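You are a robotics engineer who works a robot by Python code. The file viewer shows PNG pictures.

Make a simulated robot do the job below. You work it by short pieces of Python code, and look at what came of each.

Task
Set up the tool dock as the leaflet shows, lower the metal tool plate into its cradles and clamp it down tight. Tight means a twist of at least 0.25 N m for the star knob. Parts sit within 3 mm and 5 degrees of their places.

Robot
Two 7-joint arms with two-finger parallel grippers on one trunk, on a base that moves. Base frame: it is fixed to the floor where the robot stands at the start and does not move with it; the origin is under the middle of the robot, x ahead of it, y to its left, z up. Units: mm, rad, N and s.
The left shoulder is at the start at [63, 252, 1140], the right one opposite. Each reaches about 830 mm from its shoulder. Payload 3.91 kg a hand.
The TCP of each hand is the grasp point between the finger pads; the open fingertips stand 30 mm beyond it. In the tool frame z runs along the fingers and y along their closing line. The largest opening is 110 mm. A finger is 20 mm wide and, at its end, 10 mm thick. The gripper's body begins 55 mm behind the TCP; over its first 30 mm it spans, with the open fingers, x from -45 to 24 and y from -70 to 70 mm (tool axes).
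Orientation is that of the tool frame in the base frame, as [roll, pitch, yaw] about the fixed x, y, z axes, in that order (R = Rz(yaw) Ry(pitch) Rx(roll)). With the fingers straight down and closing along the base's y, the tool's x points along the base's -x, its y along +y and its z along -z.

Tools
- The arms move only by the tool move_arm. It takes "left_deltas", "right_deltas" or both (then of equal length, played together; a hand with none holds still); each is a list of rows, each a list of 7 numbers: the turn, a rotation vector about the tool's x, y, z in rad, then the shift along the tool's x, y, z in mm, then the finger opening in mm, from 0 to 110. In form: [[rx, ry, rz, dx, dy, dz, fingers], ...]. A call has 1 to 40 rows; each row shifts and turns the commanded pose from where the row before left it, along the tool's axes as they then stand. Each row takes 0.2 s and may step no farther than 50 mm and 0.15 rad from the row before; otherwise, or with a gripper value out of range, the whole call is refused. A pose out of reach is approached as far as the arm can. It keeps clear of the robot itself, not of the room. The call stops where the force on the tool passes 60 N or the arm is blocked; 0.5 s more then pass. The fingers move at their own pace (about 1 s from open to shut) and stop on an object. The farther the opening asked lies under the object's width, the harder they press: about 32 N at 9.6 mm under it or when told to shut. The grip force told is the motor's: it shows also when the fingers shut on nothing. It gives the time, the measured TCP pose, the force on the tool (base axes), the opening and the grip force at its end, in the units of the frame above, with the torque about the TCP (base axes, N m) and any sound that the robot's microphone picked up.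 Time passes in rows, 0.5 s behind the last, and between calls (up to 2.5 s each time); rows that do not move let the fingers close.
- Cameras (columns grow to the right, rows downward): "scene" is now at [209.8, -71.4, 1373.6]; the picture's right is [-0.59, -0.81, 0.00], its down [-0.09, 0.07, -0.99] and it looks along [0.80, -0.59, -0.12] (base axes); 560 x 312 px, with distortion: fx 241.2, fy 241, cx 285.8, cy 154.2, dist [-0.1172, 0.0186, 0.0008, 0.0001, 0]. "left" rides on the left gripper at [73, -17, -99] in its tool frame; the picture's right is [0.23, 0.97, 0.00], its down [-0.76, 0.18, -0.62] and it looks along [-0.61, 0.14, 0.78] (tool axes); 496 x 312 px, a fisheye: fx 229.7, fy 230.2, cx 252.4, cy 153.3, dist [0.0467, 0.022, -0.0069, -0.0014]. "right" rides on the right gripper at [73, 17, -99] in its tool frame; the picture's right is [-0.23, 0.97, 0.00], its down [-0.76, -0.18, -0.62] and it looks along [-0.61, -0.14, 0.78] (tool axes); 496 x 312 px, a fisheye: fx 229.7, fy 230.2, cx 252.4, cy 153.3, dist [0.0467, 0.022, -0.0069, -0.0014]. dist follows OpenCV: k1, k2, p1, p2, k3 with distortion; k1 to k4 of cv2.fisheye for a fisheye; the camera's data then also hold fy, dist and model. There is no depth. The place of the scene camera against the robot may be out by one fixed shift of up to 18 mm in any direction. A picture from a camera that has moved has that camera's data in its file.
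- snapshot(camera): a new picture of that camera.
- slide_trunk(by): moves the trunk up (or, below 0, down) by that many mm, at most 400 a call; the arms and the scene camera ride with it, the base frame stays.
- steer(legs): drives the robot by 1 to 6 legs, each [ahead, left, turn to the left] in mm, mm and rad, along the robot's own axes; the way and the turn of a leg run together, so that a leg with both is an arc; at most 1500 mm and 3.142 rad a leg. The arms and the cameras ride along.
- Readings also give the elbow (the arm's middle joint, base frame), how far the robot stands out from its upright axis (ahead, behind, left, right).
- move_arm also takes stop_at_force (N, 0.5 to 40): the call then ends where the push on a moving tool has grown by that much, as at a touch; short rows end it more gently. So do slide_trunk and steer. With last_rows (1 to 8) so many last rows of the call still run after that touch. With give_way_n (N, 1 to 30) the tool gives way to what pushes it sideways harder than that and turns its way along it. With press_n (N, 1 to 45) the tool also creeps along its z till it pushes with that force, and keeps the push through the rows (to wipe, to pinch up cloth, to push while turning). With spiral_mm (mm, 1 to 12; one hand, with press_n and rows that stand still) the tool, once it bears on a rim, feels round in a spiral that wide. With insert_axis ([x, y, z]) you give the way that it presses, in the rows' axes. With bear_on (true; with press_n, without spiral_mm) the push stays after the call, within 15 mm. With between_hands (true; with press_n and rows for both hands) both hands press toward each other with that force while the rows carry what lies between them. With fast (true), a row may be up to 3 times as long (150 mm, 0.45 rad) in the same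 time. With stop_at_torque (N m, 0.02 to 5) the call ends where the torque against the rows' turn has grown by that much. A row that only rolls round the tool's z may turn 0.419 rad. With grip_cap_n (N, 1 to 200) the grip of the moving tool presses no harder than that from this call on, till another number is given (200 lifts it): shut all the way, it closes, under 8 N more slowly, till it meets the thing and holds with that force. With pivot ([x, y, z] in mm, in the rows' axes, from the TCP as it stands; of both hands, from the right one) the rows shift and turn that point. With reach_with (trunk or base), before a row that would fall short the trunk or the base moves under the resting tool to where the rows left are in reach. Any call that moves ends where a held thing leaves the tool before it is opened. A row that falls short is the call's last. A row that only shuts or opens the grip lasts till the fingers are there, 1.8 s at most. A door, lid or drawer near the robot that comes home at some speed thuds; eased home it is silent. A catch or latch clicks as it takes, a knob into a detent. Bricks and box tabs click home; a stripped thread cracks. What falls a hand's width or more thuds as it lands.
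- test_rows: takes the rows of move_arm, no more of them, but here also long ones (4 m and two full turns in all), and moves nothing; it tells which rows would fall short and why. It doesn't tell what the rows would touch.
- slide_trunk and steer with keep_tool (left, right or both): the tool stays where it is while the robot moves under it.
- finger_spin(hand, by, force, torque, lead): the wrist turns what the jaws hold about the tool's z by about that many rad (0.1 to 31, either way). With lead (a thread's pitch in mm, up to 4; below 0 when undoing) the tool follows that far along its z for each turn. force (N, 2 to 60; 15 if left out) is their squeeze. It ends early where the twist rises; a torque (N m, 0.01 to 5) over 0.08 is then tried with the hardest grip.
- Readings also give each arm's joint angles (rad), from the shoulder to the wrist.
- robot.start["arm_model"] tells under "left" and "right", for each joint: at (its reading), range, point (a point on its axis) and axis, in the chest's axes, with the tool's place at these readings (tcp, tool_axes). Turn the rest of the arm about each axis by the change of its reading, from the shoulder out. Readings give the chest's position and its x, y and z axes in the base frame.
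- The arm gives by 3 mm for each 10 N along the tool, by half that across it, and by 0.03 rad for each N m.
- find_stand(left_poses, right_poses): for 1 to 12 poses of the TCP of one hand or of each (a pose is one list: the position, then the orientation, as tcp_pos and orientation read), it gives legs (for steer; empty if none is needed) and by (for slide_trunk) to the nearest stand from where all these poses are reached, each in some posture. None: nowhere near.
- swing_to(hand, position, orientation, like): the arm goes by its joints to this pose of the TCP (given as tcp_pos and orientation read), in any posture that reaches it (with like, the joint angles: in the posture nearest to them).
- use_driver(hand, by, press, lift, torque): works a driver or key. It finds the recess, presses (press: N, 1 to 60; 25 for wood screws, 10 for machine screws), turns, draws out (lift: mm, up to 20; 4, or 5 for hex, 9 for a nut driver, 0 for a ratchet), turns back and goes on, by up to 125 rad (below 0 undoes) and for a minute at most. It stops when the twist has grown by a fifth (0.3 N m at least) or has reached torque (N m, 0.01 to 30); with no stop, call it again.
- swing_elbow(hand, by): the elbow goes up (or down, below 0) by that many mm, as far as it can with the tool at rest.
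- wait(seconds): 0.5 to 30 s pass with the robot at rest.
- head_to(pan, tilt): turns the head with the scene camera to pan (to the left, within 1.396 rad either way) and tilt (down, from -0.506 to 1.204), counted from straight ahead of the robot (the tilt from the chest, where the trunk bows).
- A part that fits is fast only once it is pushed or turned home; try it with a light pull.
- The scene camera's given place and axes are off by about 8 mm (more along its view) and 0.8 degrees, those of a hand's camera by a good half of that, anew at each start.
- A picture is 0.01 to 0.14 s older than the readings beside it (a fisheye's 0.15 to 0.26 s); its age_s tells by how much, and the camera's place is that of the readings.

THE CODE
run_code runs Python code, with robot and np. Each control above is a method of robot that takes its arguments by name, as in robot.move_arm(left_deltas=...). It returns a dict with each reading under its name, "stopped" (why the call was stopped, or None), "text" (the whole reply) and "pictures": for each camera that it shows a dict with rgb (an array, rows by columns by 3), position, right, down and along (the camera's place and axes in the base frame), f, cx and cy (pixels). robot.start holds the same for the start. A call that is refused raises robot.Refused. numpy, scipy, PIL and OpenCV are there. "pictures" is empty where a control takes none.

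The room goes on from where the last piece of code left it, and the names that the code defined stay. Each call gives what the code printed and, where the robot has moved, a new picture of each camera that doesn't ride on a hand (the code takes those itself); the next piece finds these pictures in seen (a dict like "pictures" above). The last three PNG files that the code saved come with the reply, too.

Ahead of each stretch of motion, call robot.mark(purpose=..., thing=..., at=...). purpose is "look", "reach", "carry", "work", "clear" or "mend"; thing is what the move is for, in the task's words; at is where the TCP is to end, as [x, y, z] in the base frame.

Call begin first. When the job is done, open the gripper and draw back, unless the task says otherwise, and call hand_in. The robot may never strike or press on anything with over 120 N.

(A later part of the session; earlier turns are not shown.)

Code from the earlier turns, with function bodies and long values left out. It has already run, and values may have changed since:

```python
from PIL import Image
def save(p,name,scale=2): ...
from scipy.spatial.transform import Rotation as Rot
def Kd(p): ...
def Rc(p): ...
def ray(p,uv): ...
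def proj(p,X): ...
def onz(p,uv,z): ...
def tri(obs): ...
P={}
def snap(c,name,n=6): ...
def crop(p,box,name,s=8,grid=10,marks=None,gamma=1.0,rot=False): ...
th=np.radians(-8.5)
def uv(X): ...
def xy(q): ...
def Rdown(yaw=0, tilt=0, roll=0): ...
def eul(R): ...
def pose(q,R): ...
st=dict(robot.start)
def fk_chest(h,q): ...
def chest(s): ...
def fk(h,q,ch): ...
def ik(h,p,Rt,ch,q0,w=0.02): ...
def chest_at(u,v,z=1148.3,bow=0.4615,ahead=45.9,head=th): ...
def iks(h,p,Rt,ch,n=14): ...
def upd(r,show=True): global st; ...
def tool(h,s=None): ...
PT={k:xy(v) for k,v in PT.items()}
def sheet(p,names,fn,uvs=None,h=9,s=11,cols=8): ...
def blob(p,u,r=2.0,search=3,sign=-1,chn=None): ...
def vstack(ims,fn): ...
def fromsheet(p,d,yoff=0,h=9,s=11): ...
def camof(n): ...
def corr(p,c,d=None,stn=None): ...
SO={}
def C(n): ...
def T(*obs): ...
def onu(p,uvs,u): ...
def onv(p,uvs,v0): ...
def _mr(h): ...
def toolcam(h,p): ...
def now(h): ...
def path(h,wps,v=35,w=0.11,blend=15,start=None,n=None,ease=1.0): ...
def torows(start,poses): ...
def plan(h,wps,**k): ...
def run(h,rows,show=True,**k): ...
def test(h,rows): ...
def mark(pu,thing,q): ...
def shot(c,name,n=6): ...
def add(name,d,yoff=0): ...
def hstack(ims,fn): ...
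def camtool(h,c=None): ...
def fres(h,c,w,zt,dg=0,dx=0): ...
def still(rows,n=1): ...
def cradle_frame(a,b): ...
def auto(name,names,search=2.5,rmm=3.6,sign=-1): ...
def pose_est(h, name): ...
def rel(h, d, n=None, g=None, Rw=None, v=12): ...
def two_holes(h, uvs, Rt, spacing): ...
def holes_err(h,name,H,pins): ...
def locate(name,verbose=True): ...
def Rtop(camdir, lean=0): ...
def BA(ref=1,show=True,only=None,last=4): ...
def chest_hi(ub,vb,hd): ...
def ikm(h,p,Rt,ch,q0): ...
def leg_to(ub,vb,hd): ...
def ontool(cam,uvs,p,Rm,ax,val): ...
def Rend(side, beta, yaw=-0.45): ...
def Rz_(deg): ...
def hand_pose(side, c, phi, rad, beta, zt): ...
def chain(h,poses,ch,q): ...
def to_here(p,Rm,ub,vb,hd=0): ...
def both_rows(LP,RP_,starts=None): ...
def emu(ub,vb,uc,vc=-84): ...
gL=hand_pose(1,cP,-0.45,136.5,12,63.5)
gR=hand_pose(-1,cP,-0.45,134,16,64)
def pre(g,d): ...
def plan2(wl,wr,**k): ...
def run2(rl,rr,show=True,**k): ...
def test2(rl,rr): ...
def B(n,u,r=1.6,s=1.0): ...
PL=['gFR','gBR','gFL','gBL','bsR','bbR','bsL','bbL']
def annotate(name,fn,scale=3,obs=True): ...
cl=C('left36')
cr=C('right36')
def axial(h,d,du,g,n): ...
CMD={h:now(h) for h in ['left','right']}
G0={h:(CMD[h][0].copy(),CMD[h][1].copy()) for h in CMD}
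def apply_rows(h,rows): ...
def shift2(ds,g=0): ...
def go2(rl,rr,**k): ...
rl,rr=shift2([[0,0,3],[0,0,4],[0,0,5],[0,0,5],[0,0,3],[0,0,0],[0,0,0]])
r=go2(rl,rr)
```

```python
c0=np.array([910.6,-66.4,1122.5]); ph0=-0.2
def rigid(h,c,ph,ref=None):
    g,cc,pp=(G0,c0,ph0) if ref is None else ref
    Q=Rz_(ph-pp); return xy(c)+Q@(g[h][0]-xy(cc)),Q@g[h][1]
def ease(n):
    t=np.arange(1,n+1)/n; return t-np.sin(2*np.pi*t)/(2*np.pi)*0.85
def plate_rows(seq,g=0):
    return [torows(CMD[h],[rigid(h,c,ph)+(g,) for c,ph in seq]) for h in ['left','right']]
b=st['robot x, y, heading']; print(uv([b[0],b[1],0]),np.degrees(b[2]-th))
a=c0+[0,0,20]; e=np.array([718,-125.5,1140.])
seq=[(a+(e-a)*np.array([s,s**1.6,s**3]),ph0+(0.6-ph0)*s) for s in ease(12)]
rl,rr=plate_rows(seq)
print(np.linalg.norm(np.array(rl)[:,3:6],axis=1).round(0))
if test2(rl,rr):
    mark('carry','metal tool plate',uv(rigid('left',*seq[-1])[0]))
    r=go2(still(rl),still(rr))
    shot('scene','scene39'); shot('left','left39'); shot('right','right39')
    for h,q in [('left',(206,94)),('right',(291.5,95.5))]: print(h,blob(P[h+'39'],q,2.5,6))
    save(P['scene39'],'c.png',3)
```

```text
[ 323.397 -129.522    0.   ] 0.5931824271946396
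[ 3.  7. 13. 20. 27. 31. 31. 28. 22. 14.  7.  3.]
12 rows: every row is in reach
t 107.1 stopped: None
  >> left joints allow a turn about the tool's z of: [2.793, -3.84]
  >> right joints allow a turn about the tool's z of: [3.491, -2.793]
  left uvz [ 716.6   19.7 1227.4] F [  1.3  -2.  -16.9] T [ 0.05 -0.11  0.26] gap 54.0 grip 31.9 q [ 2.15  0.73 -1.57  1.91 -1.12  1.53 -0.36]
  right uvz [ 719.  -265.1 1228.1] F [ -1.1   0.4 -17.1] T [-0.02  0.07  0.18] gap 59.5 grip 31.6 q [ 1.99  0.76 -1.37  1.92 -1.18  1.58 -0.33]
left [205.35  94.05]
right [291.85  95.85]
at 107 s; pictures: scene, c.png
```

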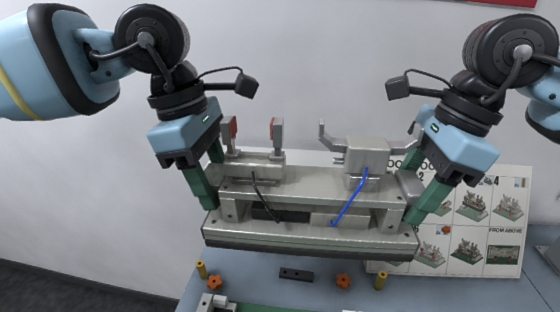

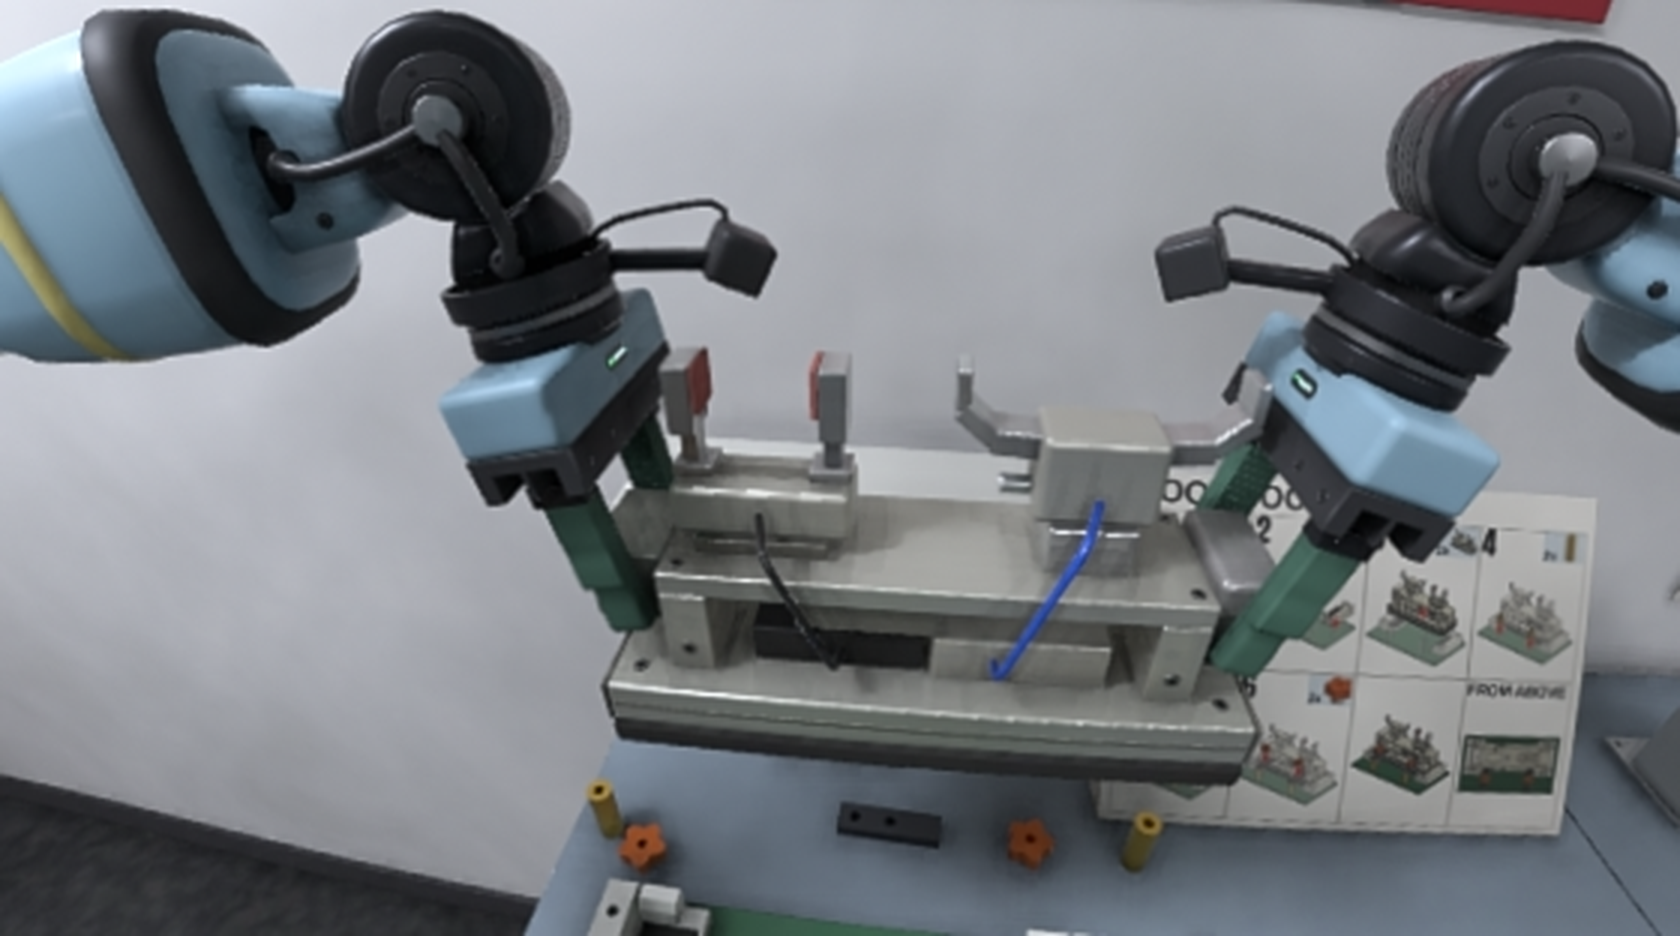

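```python
def emu2(uc,dist,show=True):
    ub=uc-dist; vb=-84; LP=[];RP_=[]
    def putr(c,ph):
        LP.append(to_here(*rigid('left',c,ph),ub,vb)+(0,)); RP_.append(to_here(*rigid('right',c,ph),ub,vb)+(0,))
    def put(c,ph,l,r,g=0):
        LP.append(to_here(*hand_pose(1,c,ph,*l),ub,vb)+(g,)); RP_.append(to_here(*hand_pose(-1,c,ph,*r),ub,vb)+(g,))
    for c,ph in [([uc,vb,1060],-10),([uc,vb,1000],-30),([uc,vb,985],-60),([uc,vb,985],-90),([uc,vb,871],-90)]: putr(c,ph)
    put([uc,vb,871],-90,(160,4,135),(160,4,135))
    for ph in [-45,0,45,90]: put([uc,vb,871],ph,(160,4,135),(160,4,135))
    for c,ph in [([uc,vb,871],90),([uc,vb,985],90),([uc,vb,985],45),([636,vb,985],0),([636,vb,888],0)]: put(c,ph,(133,16,64),(138,12,64))
    print(uc,dist,robot.test_rows(**both_rows(LP,RP_,(CMD['left'],CMD['right'])))['text'])
for d in [388,395,402]: emu2(582,d)
print(st['chest position'],st['trunk travel left (down, up)'])
```

```text
582 388 every row is in reach
582 395 every row is in reach
582 402 every row is in reach
[297.3, -171.9, 1254.2] [-502.0, 12.0]
at 107 s; pictures: scene
```

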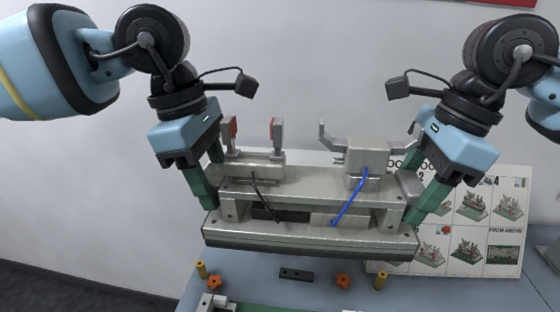

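```python
mark('carry','metal tool plate',uv(rigid('left',[582,-84,1140],0)[0]))
leg=leg_to(187,-84,0); print(leg)
b0=np.array(st['robot x, y, heading'])
r=upd(robot.steer(legs=[leg])); CUR=4; SO[4]=SO[3].copy()
r=upd(robot.head_to(pan=0.0,tilt=0.85))
b1=np.array(st['robot x, y, heading']); print(uv([b1[0],b1[1],0]),np.degrees(b1[2]-th))
shot('scene','scene40'); shot('left','left40'); shot('right','right40')
for h,q in [('left',(206,94)),('right',(291.5,95.5))]: print(h,blob(P[h+'40'],q,2.5,6))
save(P['scene40'],'c.png',3); save(P['left40'],'a.png'); save(P['right40'],'b.png')
```

```text
[-136.25886218980955, 46.21298181915594, -0.010352986419518012]
t 109.0 stopped: None
  left uvz [ 578.8   60.4 1227.3] F [  2.4  -3.  -17. ] T [ 0.04 -0.08  0.27] gap 54.0 grip 31.9 q [ 2.15  0.73 -1.57  1.91 -1.12  1.53 -0.36]
  right uvz [ 579.4 -221.1 1227.7] F [ -1.7   1.5 -17.7] T [-0.04  0.07  0.22] gap 59.5 grip 32.0 q [ 1.99  0.76 -1.37  1.92 -1.18  1.59 -0.33]
t 110.2 stopped: None
  left uvz [ 578.5   60.7 1227.2] F [  1.7   0.4 -16. ] T [ 0.06 -0.09  0.22] gap 54.0 grip 31.9 q [ 2.15  0.73 -1.57  1.91 -1.12  1.53 -0.36]
  right uvz [ 578.8 -222.5 1229.5] F [ -1.1   0.5 -16.7] T [-0.03  0.07  0.14] gap 59.5 grip 32.1 q [ 1.99  0.76 -1.37  1.93 -1.18  1.58 -0.33]
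[186.104 -81.588   0.   ] 0.3639993091423117
left [205.35  94.  ]
right [291.95  95.75]
at 110 s; pictures: scene, c.png, a.png, b.png
```

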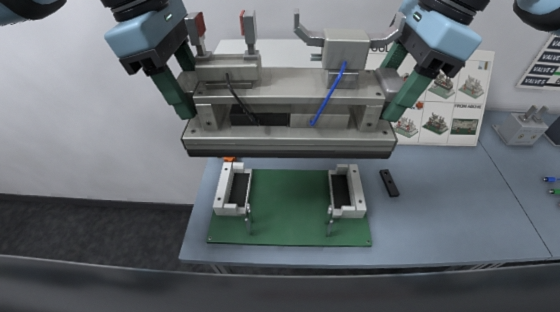

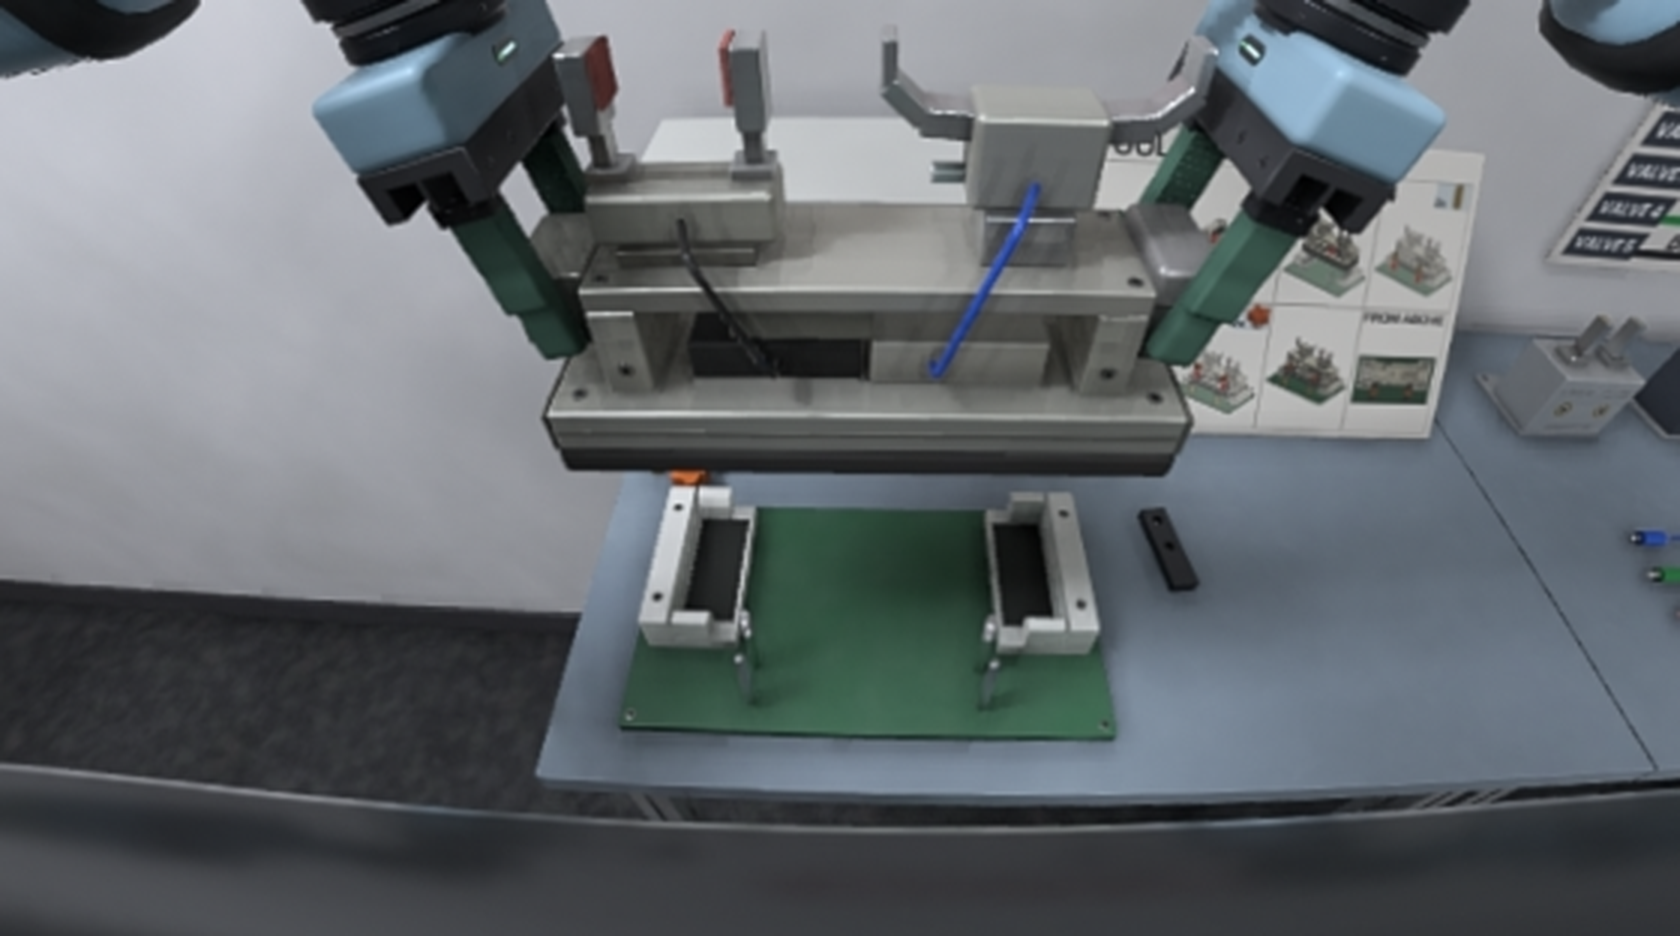

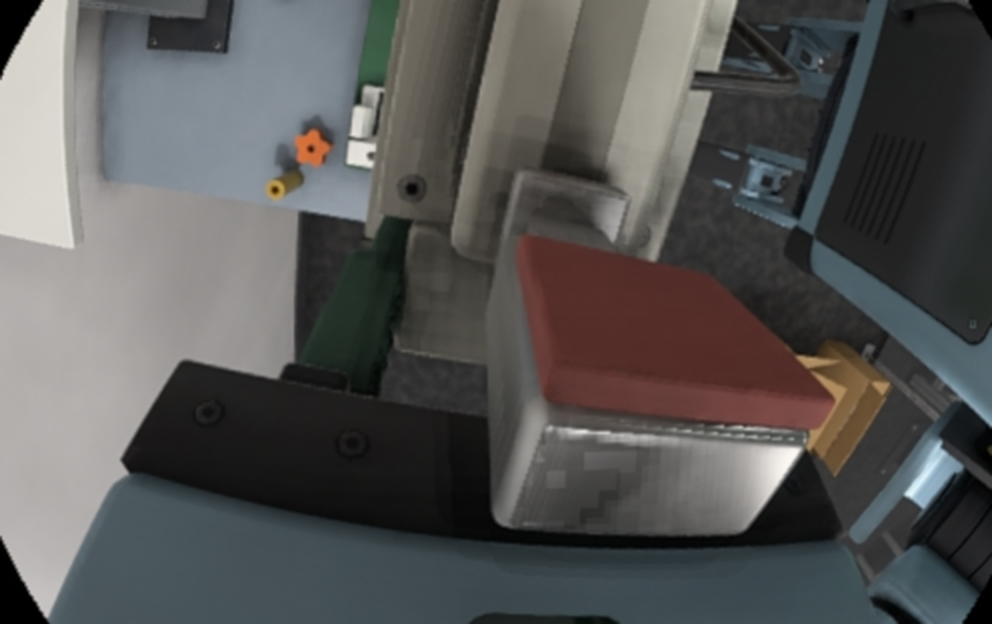

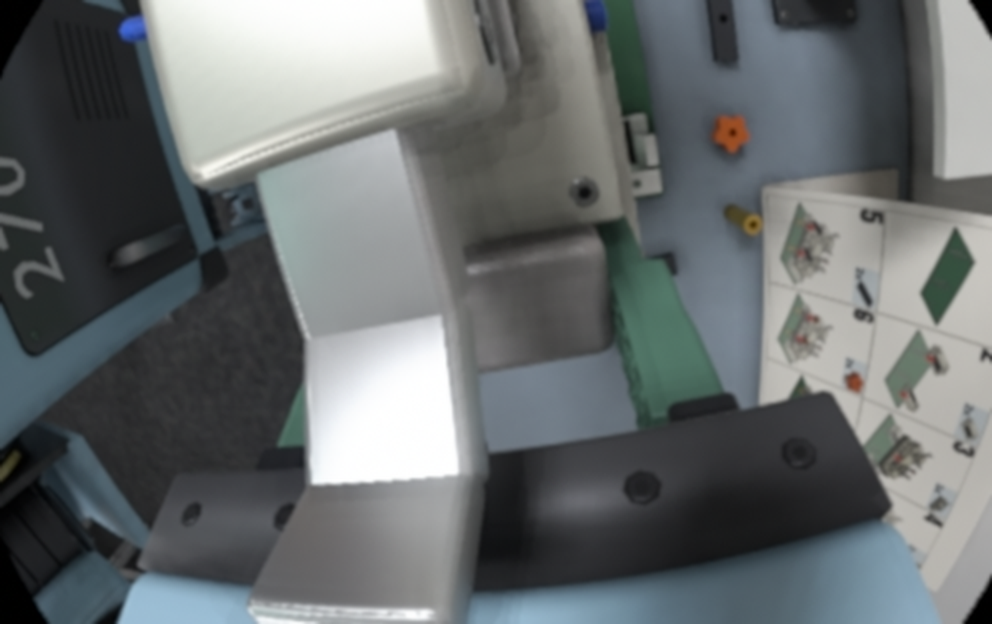

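```python
def ride(b0,b1):
    Q=Rot.from_euler('z',b1[2]-b0[2]).as_matrix()
    for h in CMD: CMD[h]=(np.r_[b1[:2],0]+Q@(CMD[h][0]-np.r_[b0[:2],0]),Q@CMD[h][1])
ride(b0,b1)
for h in CMD:
    p,Rm=now(h); print(h,uv(CMD[h][0]).round(1),uv(p).round(1),np.degrees(uv(Rot.from_matrix(Rm@CMD[h][1].T).as_rotvec())).round(2))
print([k for k in PT]); print([k for k in P])
LM=['dRn','dRf','dLn','dLf','bRm','bRe']
auto('scene40',['dRn','dRf','dLn','dLf'],search=3)
sheet(C('scene40'),[n for n in PT if n!='_f' and n not in PL],'a.png')
# leaflet size per picture
best=[]
for k in P:
    try:
        c=C(k); q=proj(c,xy([880,-420,960])); d=np.linalg.norm(xy([880,-420,960])-c['position'])
        if 0<q[0]<c['rgb'].shape[1] and 0<q[1]<312: best.append((round(d),k,q.round()))
    except Exception as e: pass
print(sorted(best,key=lambda a:a[0])[:8])
```

```text
left [ 580.8   63.6 1229. ] [ 579.7   59.9 1227.2] [ 0.22  0.   -0.33]
right [ 581.  -218.2 1230.1] [ 579.3 -221.9 1229.5] [-0.18  0.27 -0.09]
['slL', 'slR', 'knL', 'knR', 'bLm', 'bLe', 'bRm', 'bRe', 'cL1', 'cL2', 'cR1', 'cR2', 'pRn', 'pRf', 'pLn', 'pLf', 'poR', 'poL', 'stR', 'stL', 'kNR', 'kNL', 'kFR', 'kFL', '_f', 'knL2', 's1', 's2', 's3', 'dRn', 'dRf', 'dLn', 'dLf', 'hbTL', 'blow', 'btop', 'bsR', 'bsL', 'gFR', 'gBR', 'gFL', 'gBL', 'bbL', 'bbR']
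['scene0', 'left0', 'right0', 'scene1', 'scene2', 'left2', 'scene3', 'scene4', 'scene5', 'left5', 'right5', 'left6', 'scene6', 'left6b', 'left7', 'scene7', 'left8a', 'left8', 'left9', 'scene9', 'right9', 'left10', 'right10', 'left11', 'right11', 'left12', 'left13', 'scene13', 'right13', 'right14', 'right15', 'right16', 'right17', 'left17', 'right18', 'left18', 'left19', 'scene19', 'right19', 'scene20', 'left20', 'left21', 'scene21', 'left22', 'scene22', 'left23', 'scene23', 'left24', 'left25', 'scene25', 'left26', 'scene26', 'scene27', 'left27', 'left28', 'scene28', 'left29', 'left30', 'scene30', 'left31', 'scene31', 'scene32', 'scene33', 'left33', 'scene34', 'left34', 'scene35', 'left36', 'right36', 'scene36', 'scene37', 'left37', 'right37', 'scene38', 'left38', 'right38', 'scene39', 'left39', 'right39', 'scene40', 'left40', 'right40']
[(416, 'left9', array([418.,   5.])), (450, 'right37', array([269., 206.])), (453, 'right39', array([361., 159.])), (467, 'right38', array([269., 200.])), (481, 'right36', array([268., 187.])), (532, 'right40', array([422., 164.])), (547, 'left24', array([202., 234.])), (548, 'left23', array([203., 234.]))]
at 110 s; pictures: a.png
```

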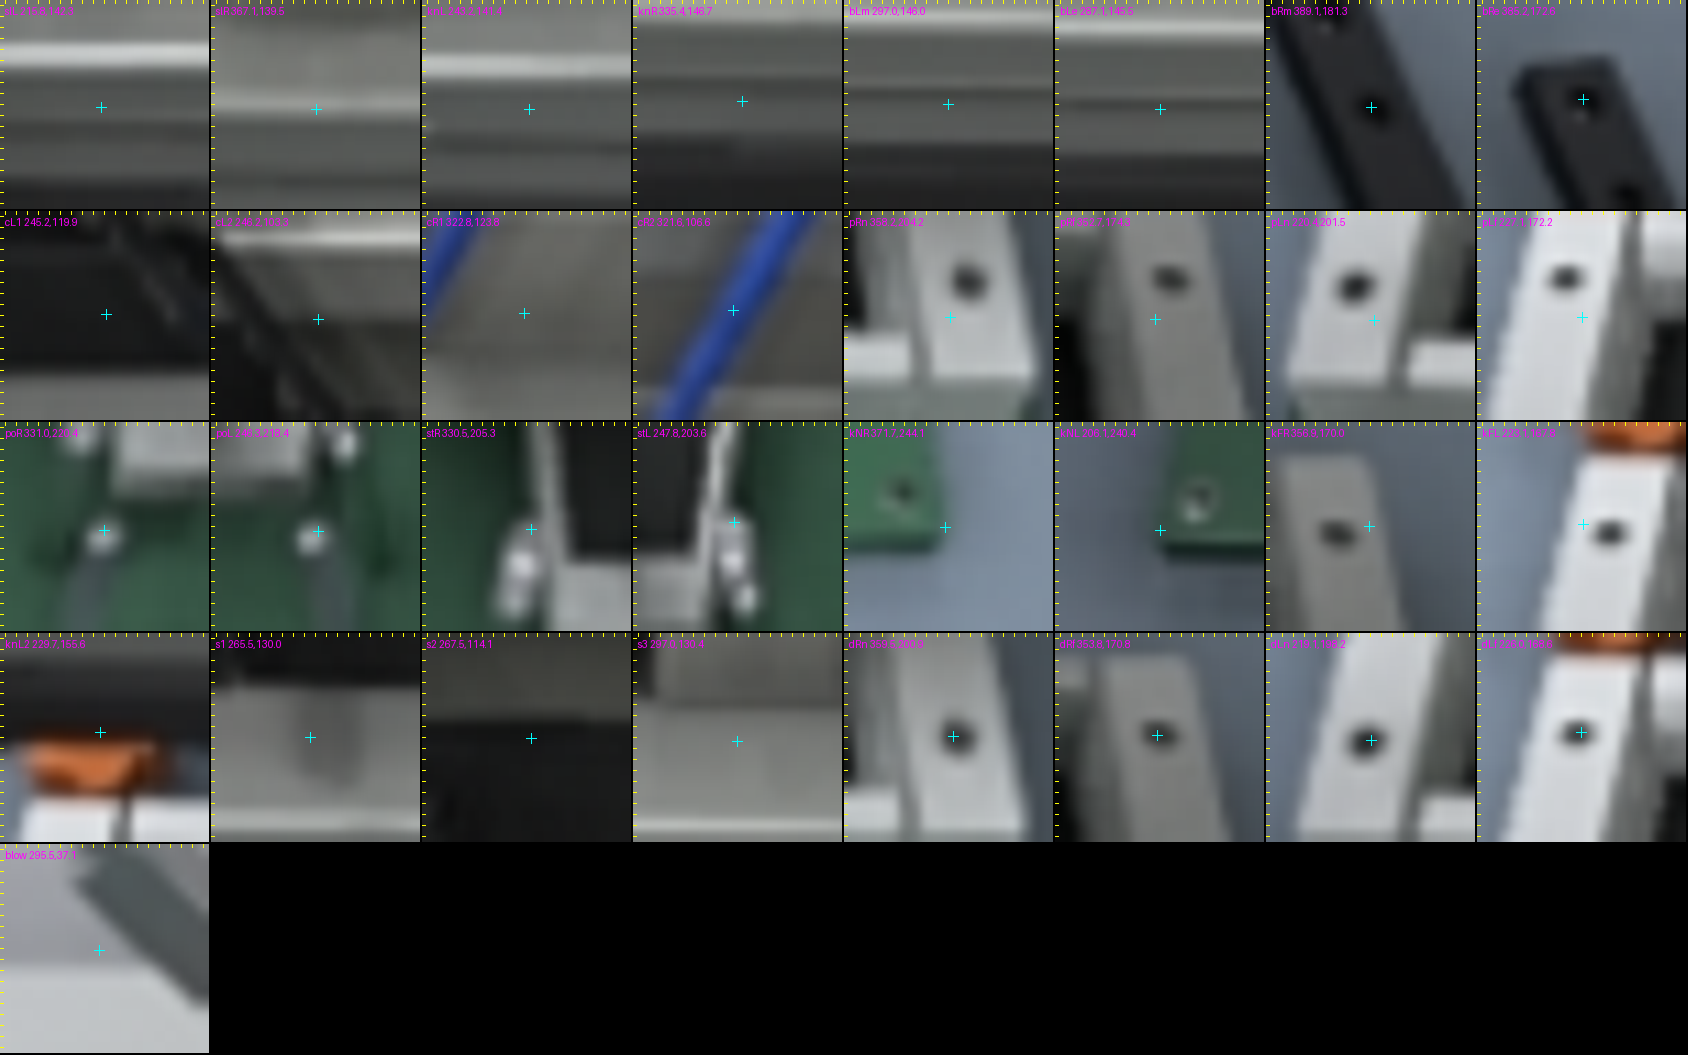

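```python
for k in ['right39','right40','scene36','right15','right16','right17','right14','right18','right19','left9']:
    c=C(k); print(k,uv(c['position']).round(),proj(c,xy([860,-450,930])).round())
crop(P['scene36'],(370,155,535,282),'a.png',s=9,grid=0)
crop(P['right39'],(300,80,496,312),'b.png',s=5,grid=0)
im=Image.open('b.png').rotate(90,expand=True); im.save('b.png')
```

```text
right39 [ 739. -216. 1339.] [347. 168.]
right40 [ 599. -174. 1340.] [406. 172.]
scene36 [ 453. -119. 1434.] [433. 249.]
right15 [ 876. -209. 1040.] [578. 135.]
right16 [ 878. -211. 1019.] [601. 132.]
right17 [ 599.   60. 1065.] [539. -38.]
right14 [ 671. -272. 1158.] [386.   7.]
right18 [ 595.   61. 1030.] [547. -51.]
right19 [ 709. -444. 1157.] [ 159. -137.]
left9 [ 575. -178. 1107.] [422.  33.]
at 110 s; pictures: a.png, b.png
```

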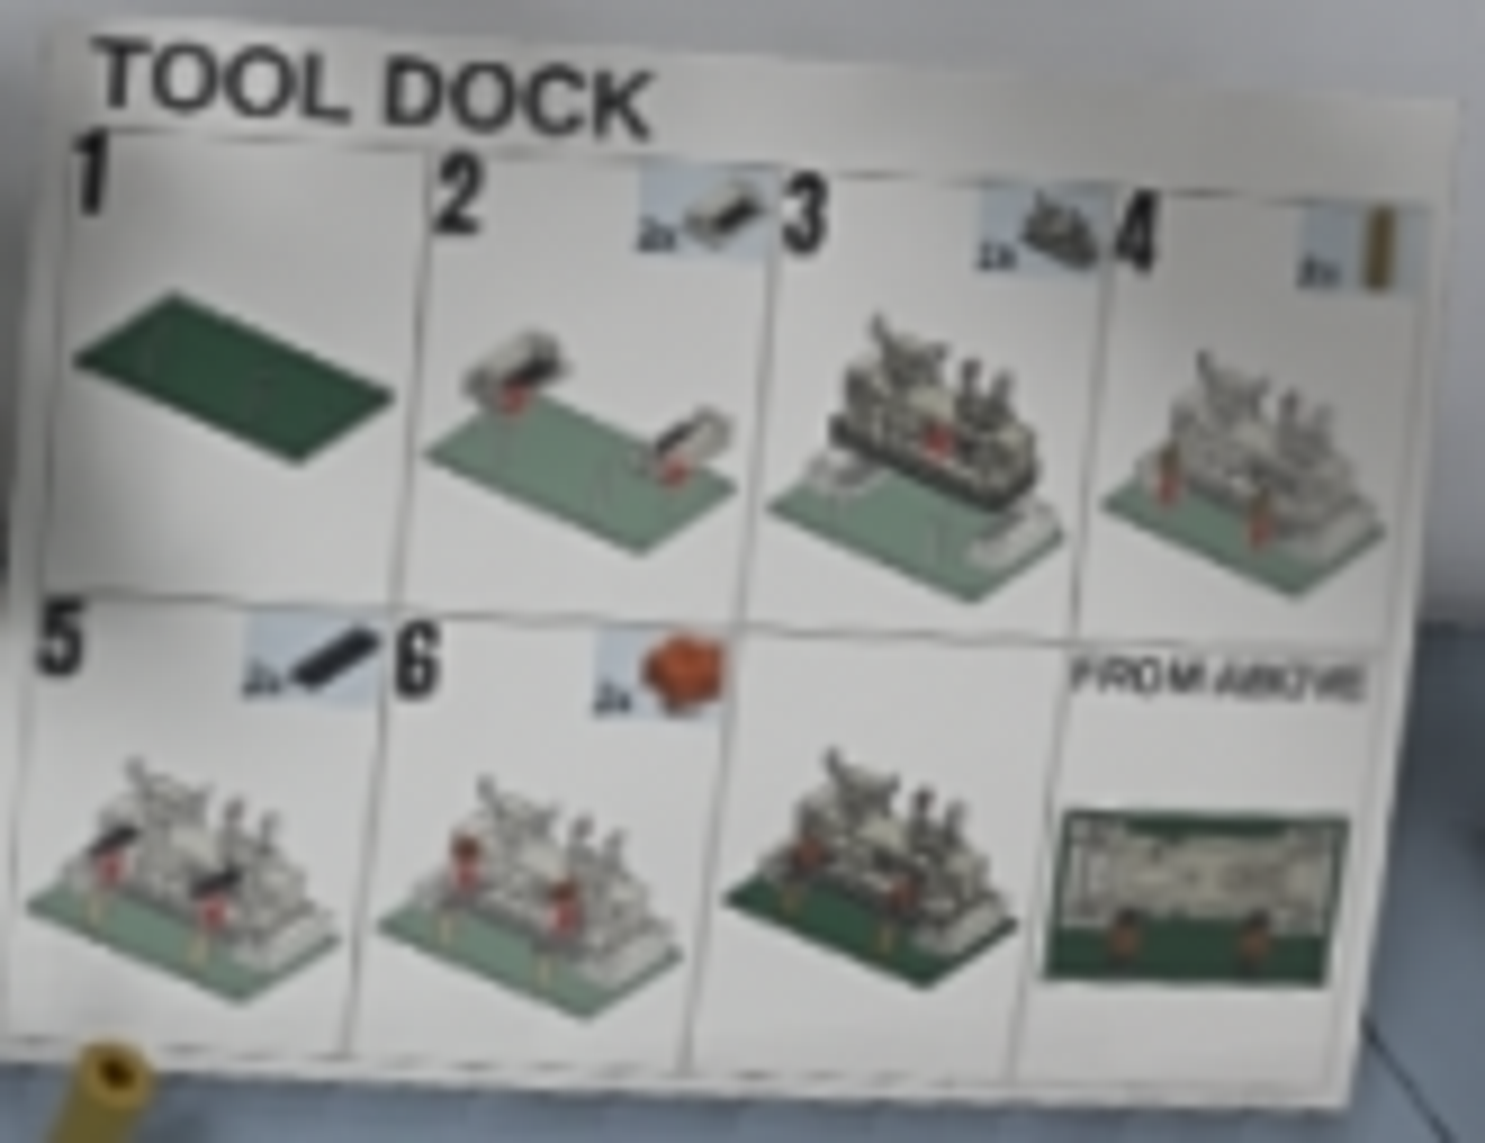

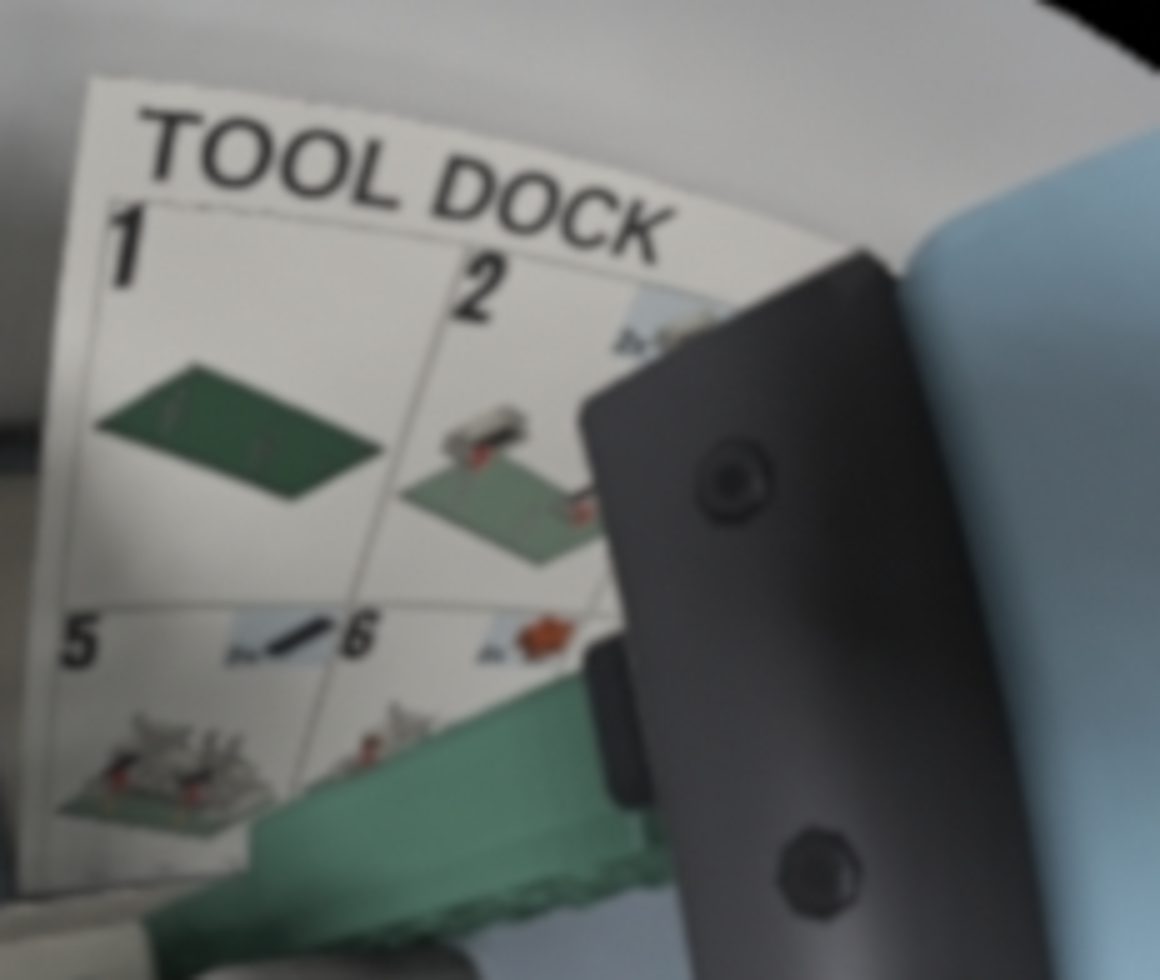

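```python
def plate_now():
    # plate's middle and yaw from the commanded hand poses
    d0=G0['left'][0]-G0['right'][0]; d1=CMD['left'][0]-CMD['right'][0]
    a=np.degrees(np.arctan2(d1[1],d1[0])-np.arctan2(d0[1],d0[0])); a=(a+180)%360-180
    m0=(G0['left'][0]+G0['right'][0])/2; m1=(CMD['left'][0]+CMD['right'][0])/2
    return uv(m1+Rz_(a)@(xy(c0)-m0)),ph0+a
def resync(w=0.5):
    N={h:now(h) for h in CMD}; off=np.mean([N[h][0]-CMD[h][0] for h in CMD],0)
    for h in CMD:
        p=CMD[h][0]+off; CMD[h]=(p+(N[h][0]-p)*w,Rot.from_matrix([CMD[h][1],N[h][1]]).mean(weights=[1-w,w]).as_matrix())
def plate_rows(seq,g=0):
    c,ph=plate_now(); ref=(dict(CMD),c,ph)
    return [torows(CMD[h],[rigid(h,c_,p_,ref)+(g,) for c_,p_ in seq]) for h in ['left','right']]
resync(); c1,p1=plate_now(); print(c1,p1)
n=28; s=np.arange(1,n+1)/n
def sm(t): t=np.clip(t,0,1); return t-np.sin(2*np.pi*t)/(2*np.pi)*0.9
phs=p1+(-90.5-p1)*sm(s/0.8)
zs=np.interp(s,[0,.04,.1,.35,.5,.65,.72,.8,.9,.96,1],[c1[2],c1[2]-4,c1[2]-18,1030,995,982,970,945,905,892,889])
cs=[np.r_[c1[:2]+(np.array([581,-84.5])-c1[:2])*sm(t/0.6),z] for t,z in zip(s,zs)]
seq=list(zip(cs,phs)); print([(round(c[2]),round(p)) for c,p in seq])
rl,rr=plate_rows(seq)
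print(np.linalg.norm(np.array(rl)[:,3:6],axis=1).round(0),np.linalg.norm(np.array(rl)[:,:3],axis=1).max())
ok=test2(rl,rr)
```

```text
[ 579.192  -82.879 1138.807] 0.3028518709825107
[(1135, 0), (1127, -1), (1118, -2), (1105, -4), (1092, -7), (1079, -11), (1066, -16), (1053, -22), (1040, -29), (1028, -36), (1020, -44), (1012, -51), (1003, -59), (995, -66), (992, -72), (989, -77), (986, -82), (983, -85), (977, -87), (971, -89), (961, -90), (949, -90), (936, -90), (922, -90), (908, -90), (899, -90), (892, -90), (889, -90)]
[ 4.  8. 10. 14. 15. 16. 18. 20. 21. 22. 21. 21. 20. 19. 16. 14. 11.  9.  8.  7. 11. 11. 13. 14. 14.  9.  7.  3.] 0.13399261976856847
28 rows: every row is in reach
at 110 s; pictures: scene
```

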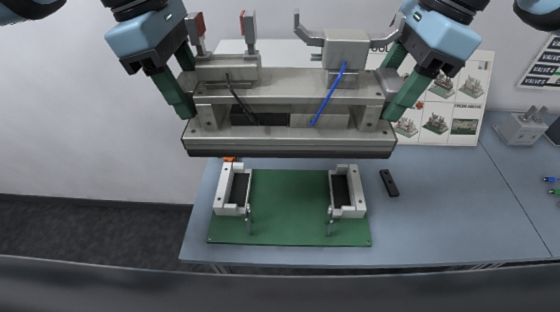

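```python
mark('carry','metal tool plate',uv(rigid('left',[581,-84.5,871],-90.5,(dict(CMD),c1,p1))[0]))
r=go2(still(rl),still(rr))
shot('scene','scene41'); shot('left','left41'); shot('right','right41')
for h,q in [('left',(206,94)),('right',(291.5,95.5))]: print(h,blob(P[h+'41'],q,2.5,6))
print(plate_now(),[uv(CMD[h][0]) for h in CMD])
save(P['scene41'],'c.png',3); save(P['left41'],'a.png'); save(P['right41'],'b.png')
```

```text
t 116.3 stopped: None
  >> left joints allow a turn about the tool's z of: [0.524, -5.411]
  >> right joints allow a turn about the tool's z of: [1.047, -4.712]
  left uvz [723.8 -85.8 975.9] F [  2.2  -2.  -16.9] T [-0.09  0.1   0.14] gap 54.0 grip 32.2 q [ 1.63 -0.12 -1.69  0.64 -1.41  1.57 -2.4 ]
  right uvz [439.1 -83.5 978.3] F [ -2.1   1.3 -17.1] T [ 0.12 -0.16  0.3 ] gap 59.5 grip 32.1 q [ 1.7   0.13 -1.87  2.27 -2.02  1.53  2.21]
left [205.25  93.65]
right [291.4  96. ]
(array([581. , -84.5, 889. ]), np.float64(-90.49999999999999)) [array([723.728, -86.881, 977.739]), array([441.957, -82.813, 979.431])]
at 116 s; pictures: scene, c.png, a.png, b.png
```

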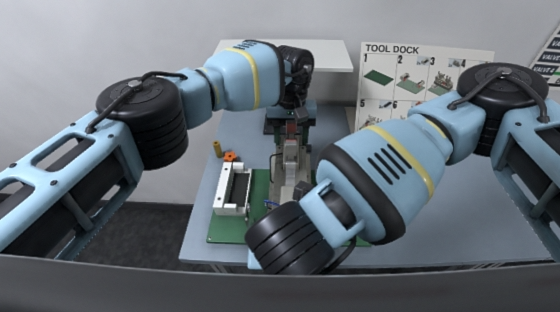

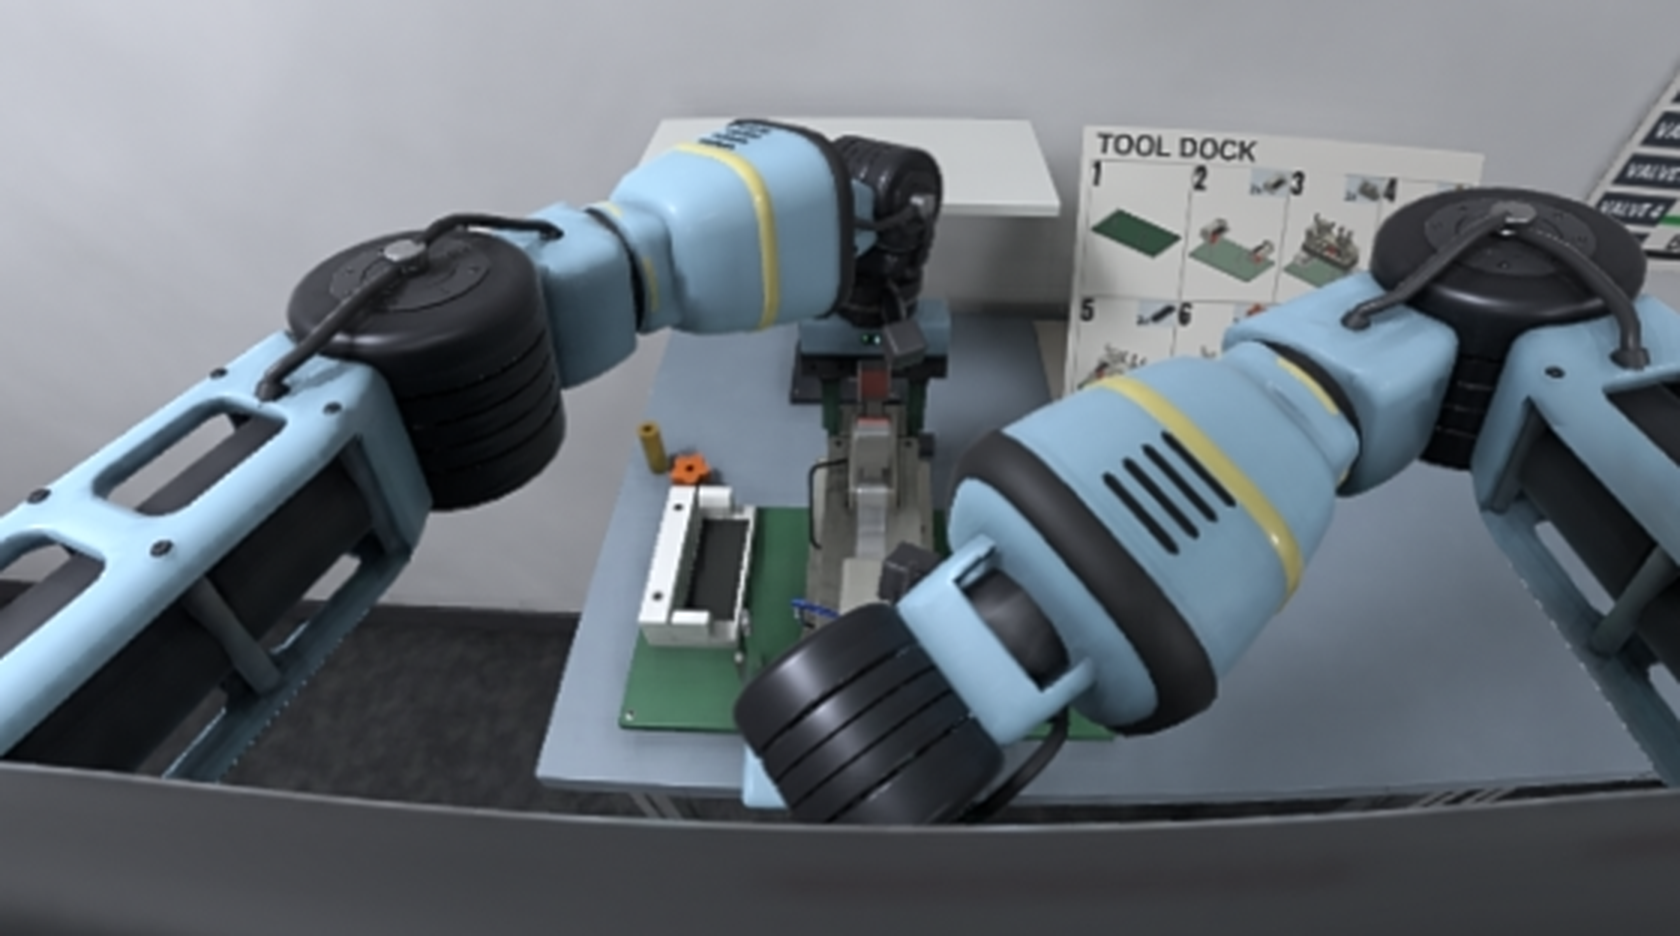

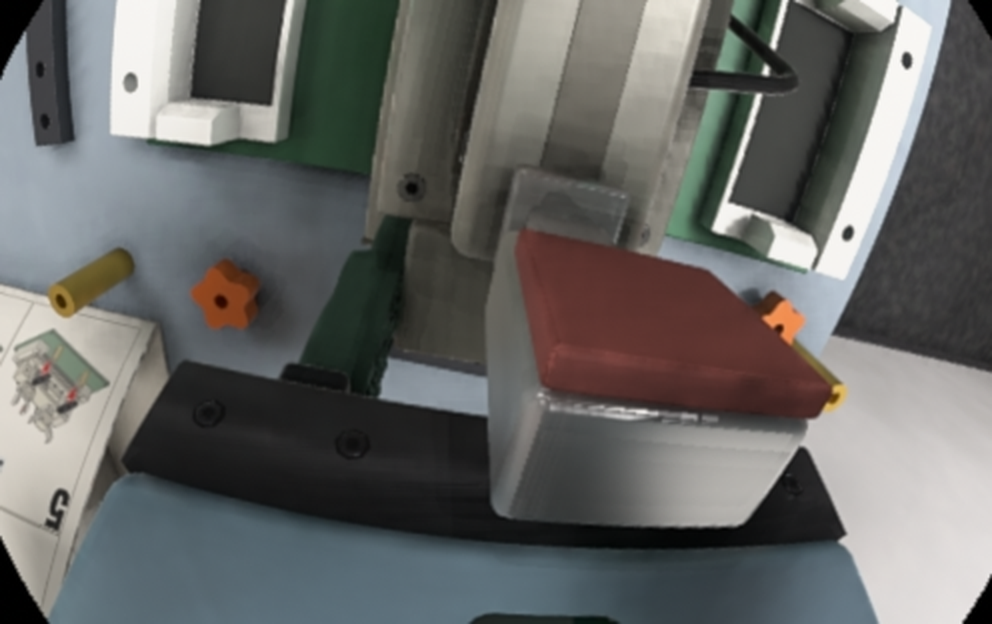

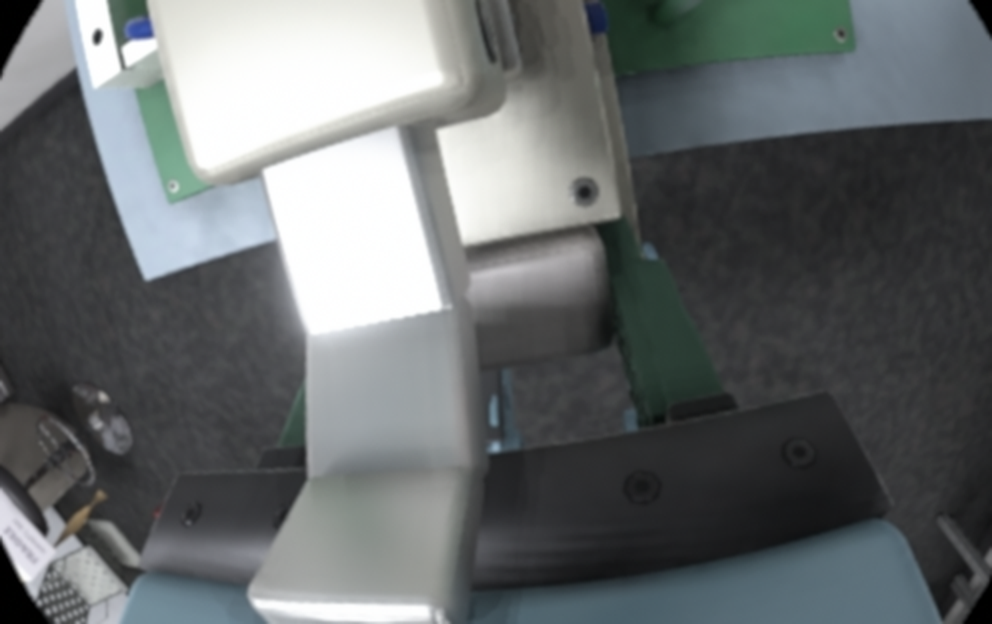

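```python
rl,rr=shift2([[0,0,-4]]*3+[[0,0,-2]]*7)
r=go2(rl,rr,stop_at_force=11)
shot('scene','scene42'); shot('left','left42'); shot('right','right42')
for h,q in [('left',(206,94)),('right',(291.5,95.5))]: print(h,blob(P[h+'42'],q,2.5,6))
```

```text
t 118.3 stopped: stopped in row 7 (left hand): the force on the tool changed by as much as was asked; the commanded pose now lies on the row's line, as far along as the tool got
  >> left joints allow a turn about the tool's z of: [0.524, -5.411]
  >> right joints allow a turn about the tool's z of: [1.047, -4.189]
  >> stopped in row 7 (left hand): the force on the tool changed by as much as was asked; the commanded pose now lies on the row's line, as far along as the tool got
  left uvz [722.8 -84.7 965. ] F [ -2.3   0.5 -12.3] T [-0.1  -0.06  0.18] gap 54.0 grip 32.2 q [ 1.61 -0.13 -1.7   0.62 -1.42  1.56 -2.41]
  right uvz [440.1 -83.  965.3] F [ -1.1   1.2 -16. ] T [ 0.03 -0.1   0.19] gap 59.5 grip 31.9 q [ 1.68  0.12 -1.89  2.26 -2.06  1.52  2.21]
left [205.3  93.6]
right [291.55  96.05]
at 118 s; pictures: scene
```

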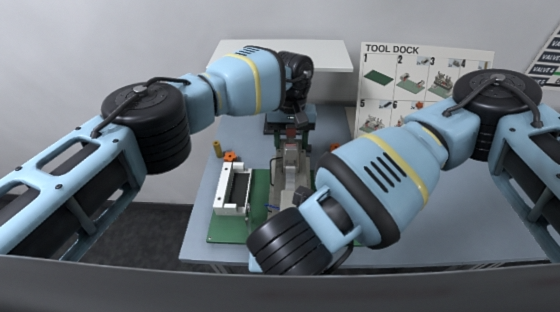

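```python
print({n:uv(PT[n]).round(1) for n in ['kNR','kNL','kFR','kFL']})
auto('left42',['dRf','dLn','dLf','bRm','bRe','knR','slR'],search=5); auto('left41',['dRf','dLn','dLf','bRm','bRe','knR','slR'],search=5)
auto('scene42',['dLn','dLf','knL2','slL'],search=3)
locate('left41'); locate('left42')
for n in ['left37','left41','left42']:
    print(n,uv(C(n)['position']),uv(pose_est('left',n)[0]))
for n in ['right37','right41','right42']:
    print(n,uv(C(n)['position']),uv(pose_est('right',n)[0]))
sheet(C('left42'),['dRf','dLn','dLf','bRm','bRe','knR','slR'],'a.png')
save(P['left42'],'b.png',3); save(P['right42'],'c.png',3)
```

```text
{'kNR': array([ 500.4, -272.4,  871.7]), 'kNL': array([504. , 106.8, 871.7]), 'kFR': array([ 714.7, -274.5,  871.6]), 'kFL': array([717.9, 105.4, 871.7])}
left41 shift [-1.297 -1.475 -1.436] [0.007 0.07  0.037] res [-0.   0.5  0.1 -0.3 -0.1  0.1 -0.  -0.2 -0.2  0.   0.3 -0.1 -0.1 -0.4]
left42 shift [ 0.511 -1.102 -1.534] [-0.036  0.021  0.138] res [-0.   0.4 -0.1 -0.2  0.  -0.  -0.2 -0.3  0.1  0.3  0.3  0.1 -0.1 -0.3]
left37 [ 927.722   23.593 1325.639] [ 911.469   76.304 1211.672]
left41 [ 669.919 -101.353 1090.005] [722.294 -85.889 975.775]
left42 [ 669.509 -101.718 1077.107] [722.088 -86.018 963.001]
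right37 [ 929.405 -158.114 1322.908] [ 909.252 -203.872 1212.767]
right41 [ 486.762 -102.186 1089.006] [441.099 -81.817 978.864]
right42 [ 486.685 -101.591 1076.611] [441.201 -81.249 966.391]
at 118 s; pictures: a.png, b.png, c.png
```

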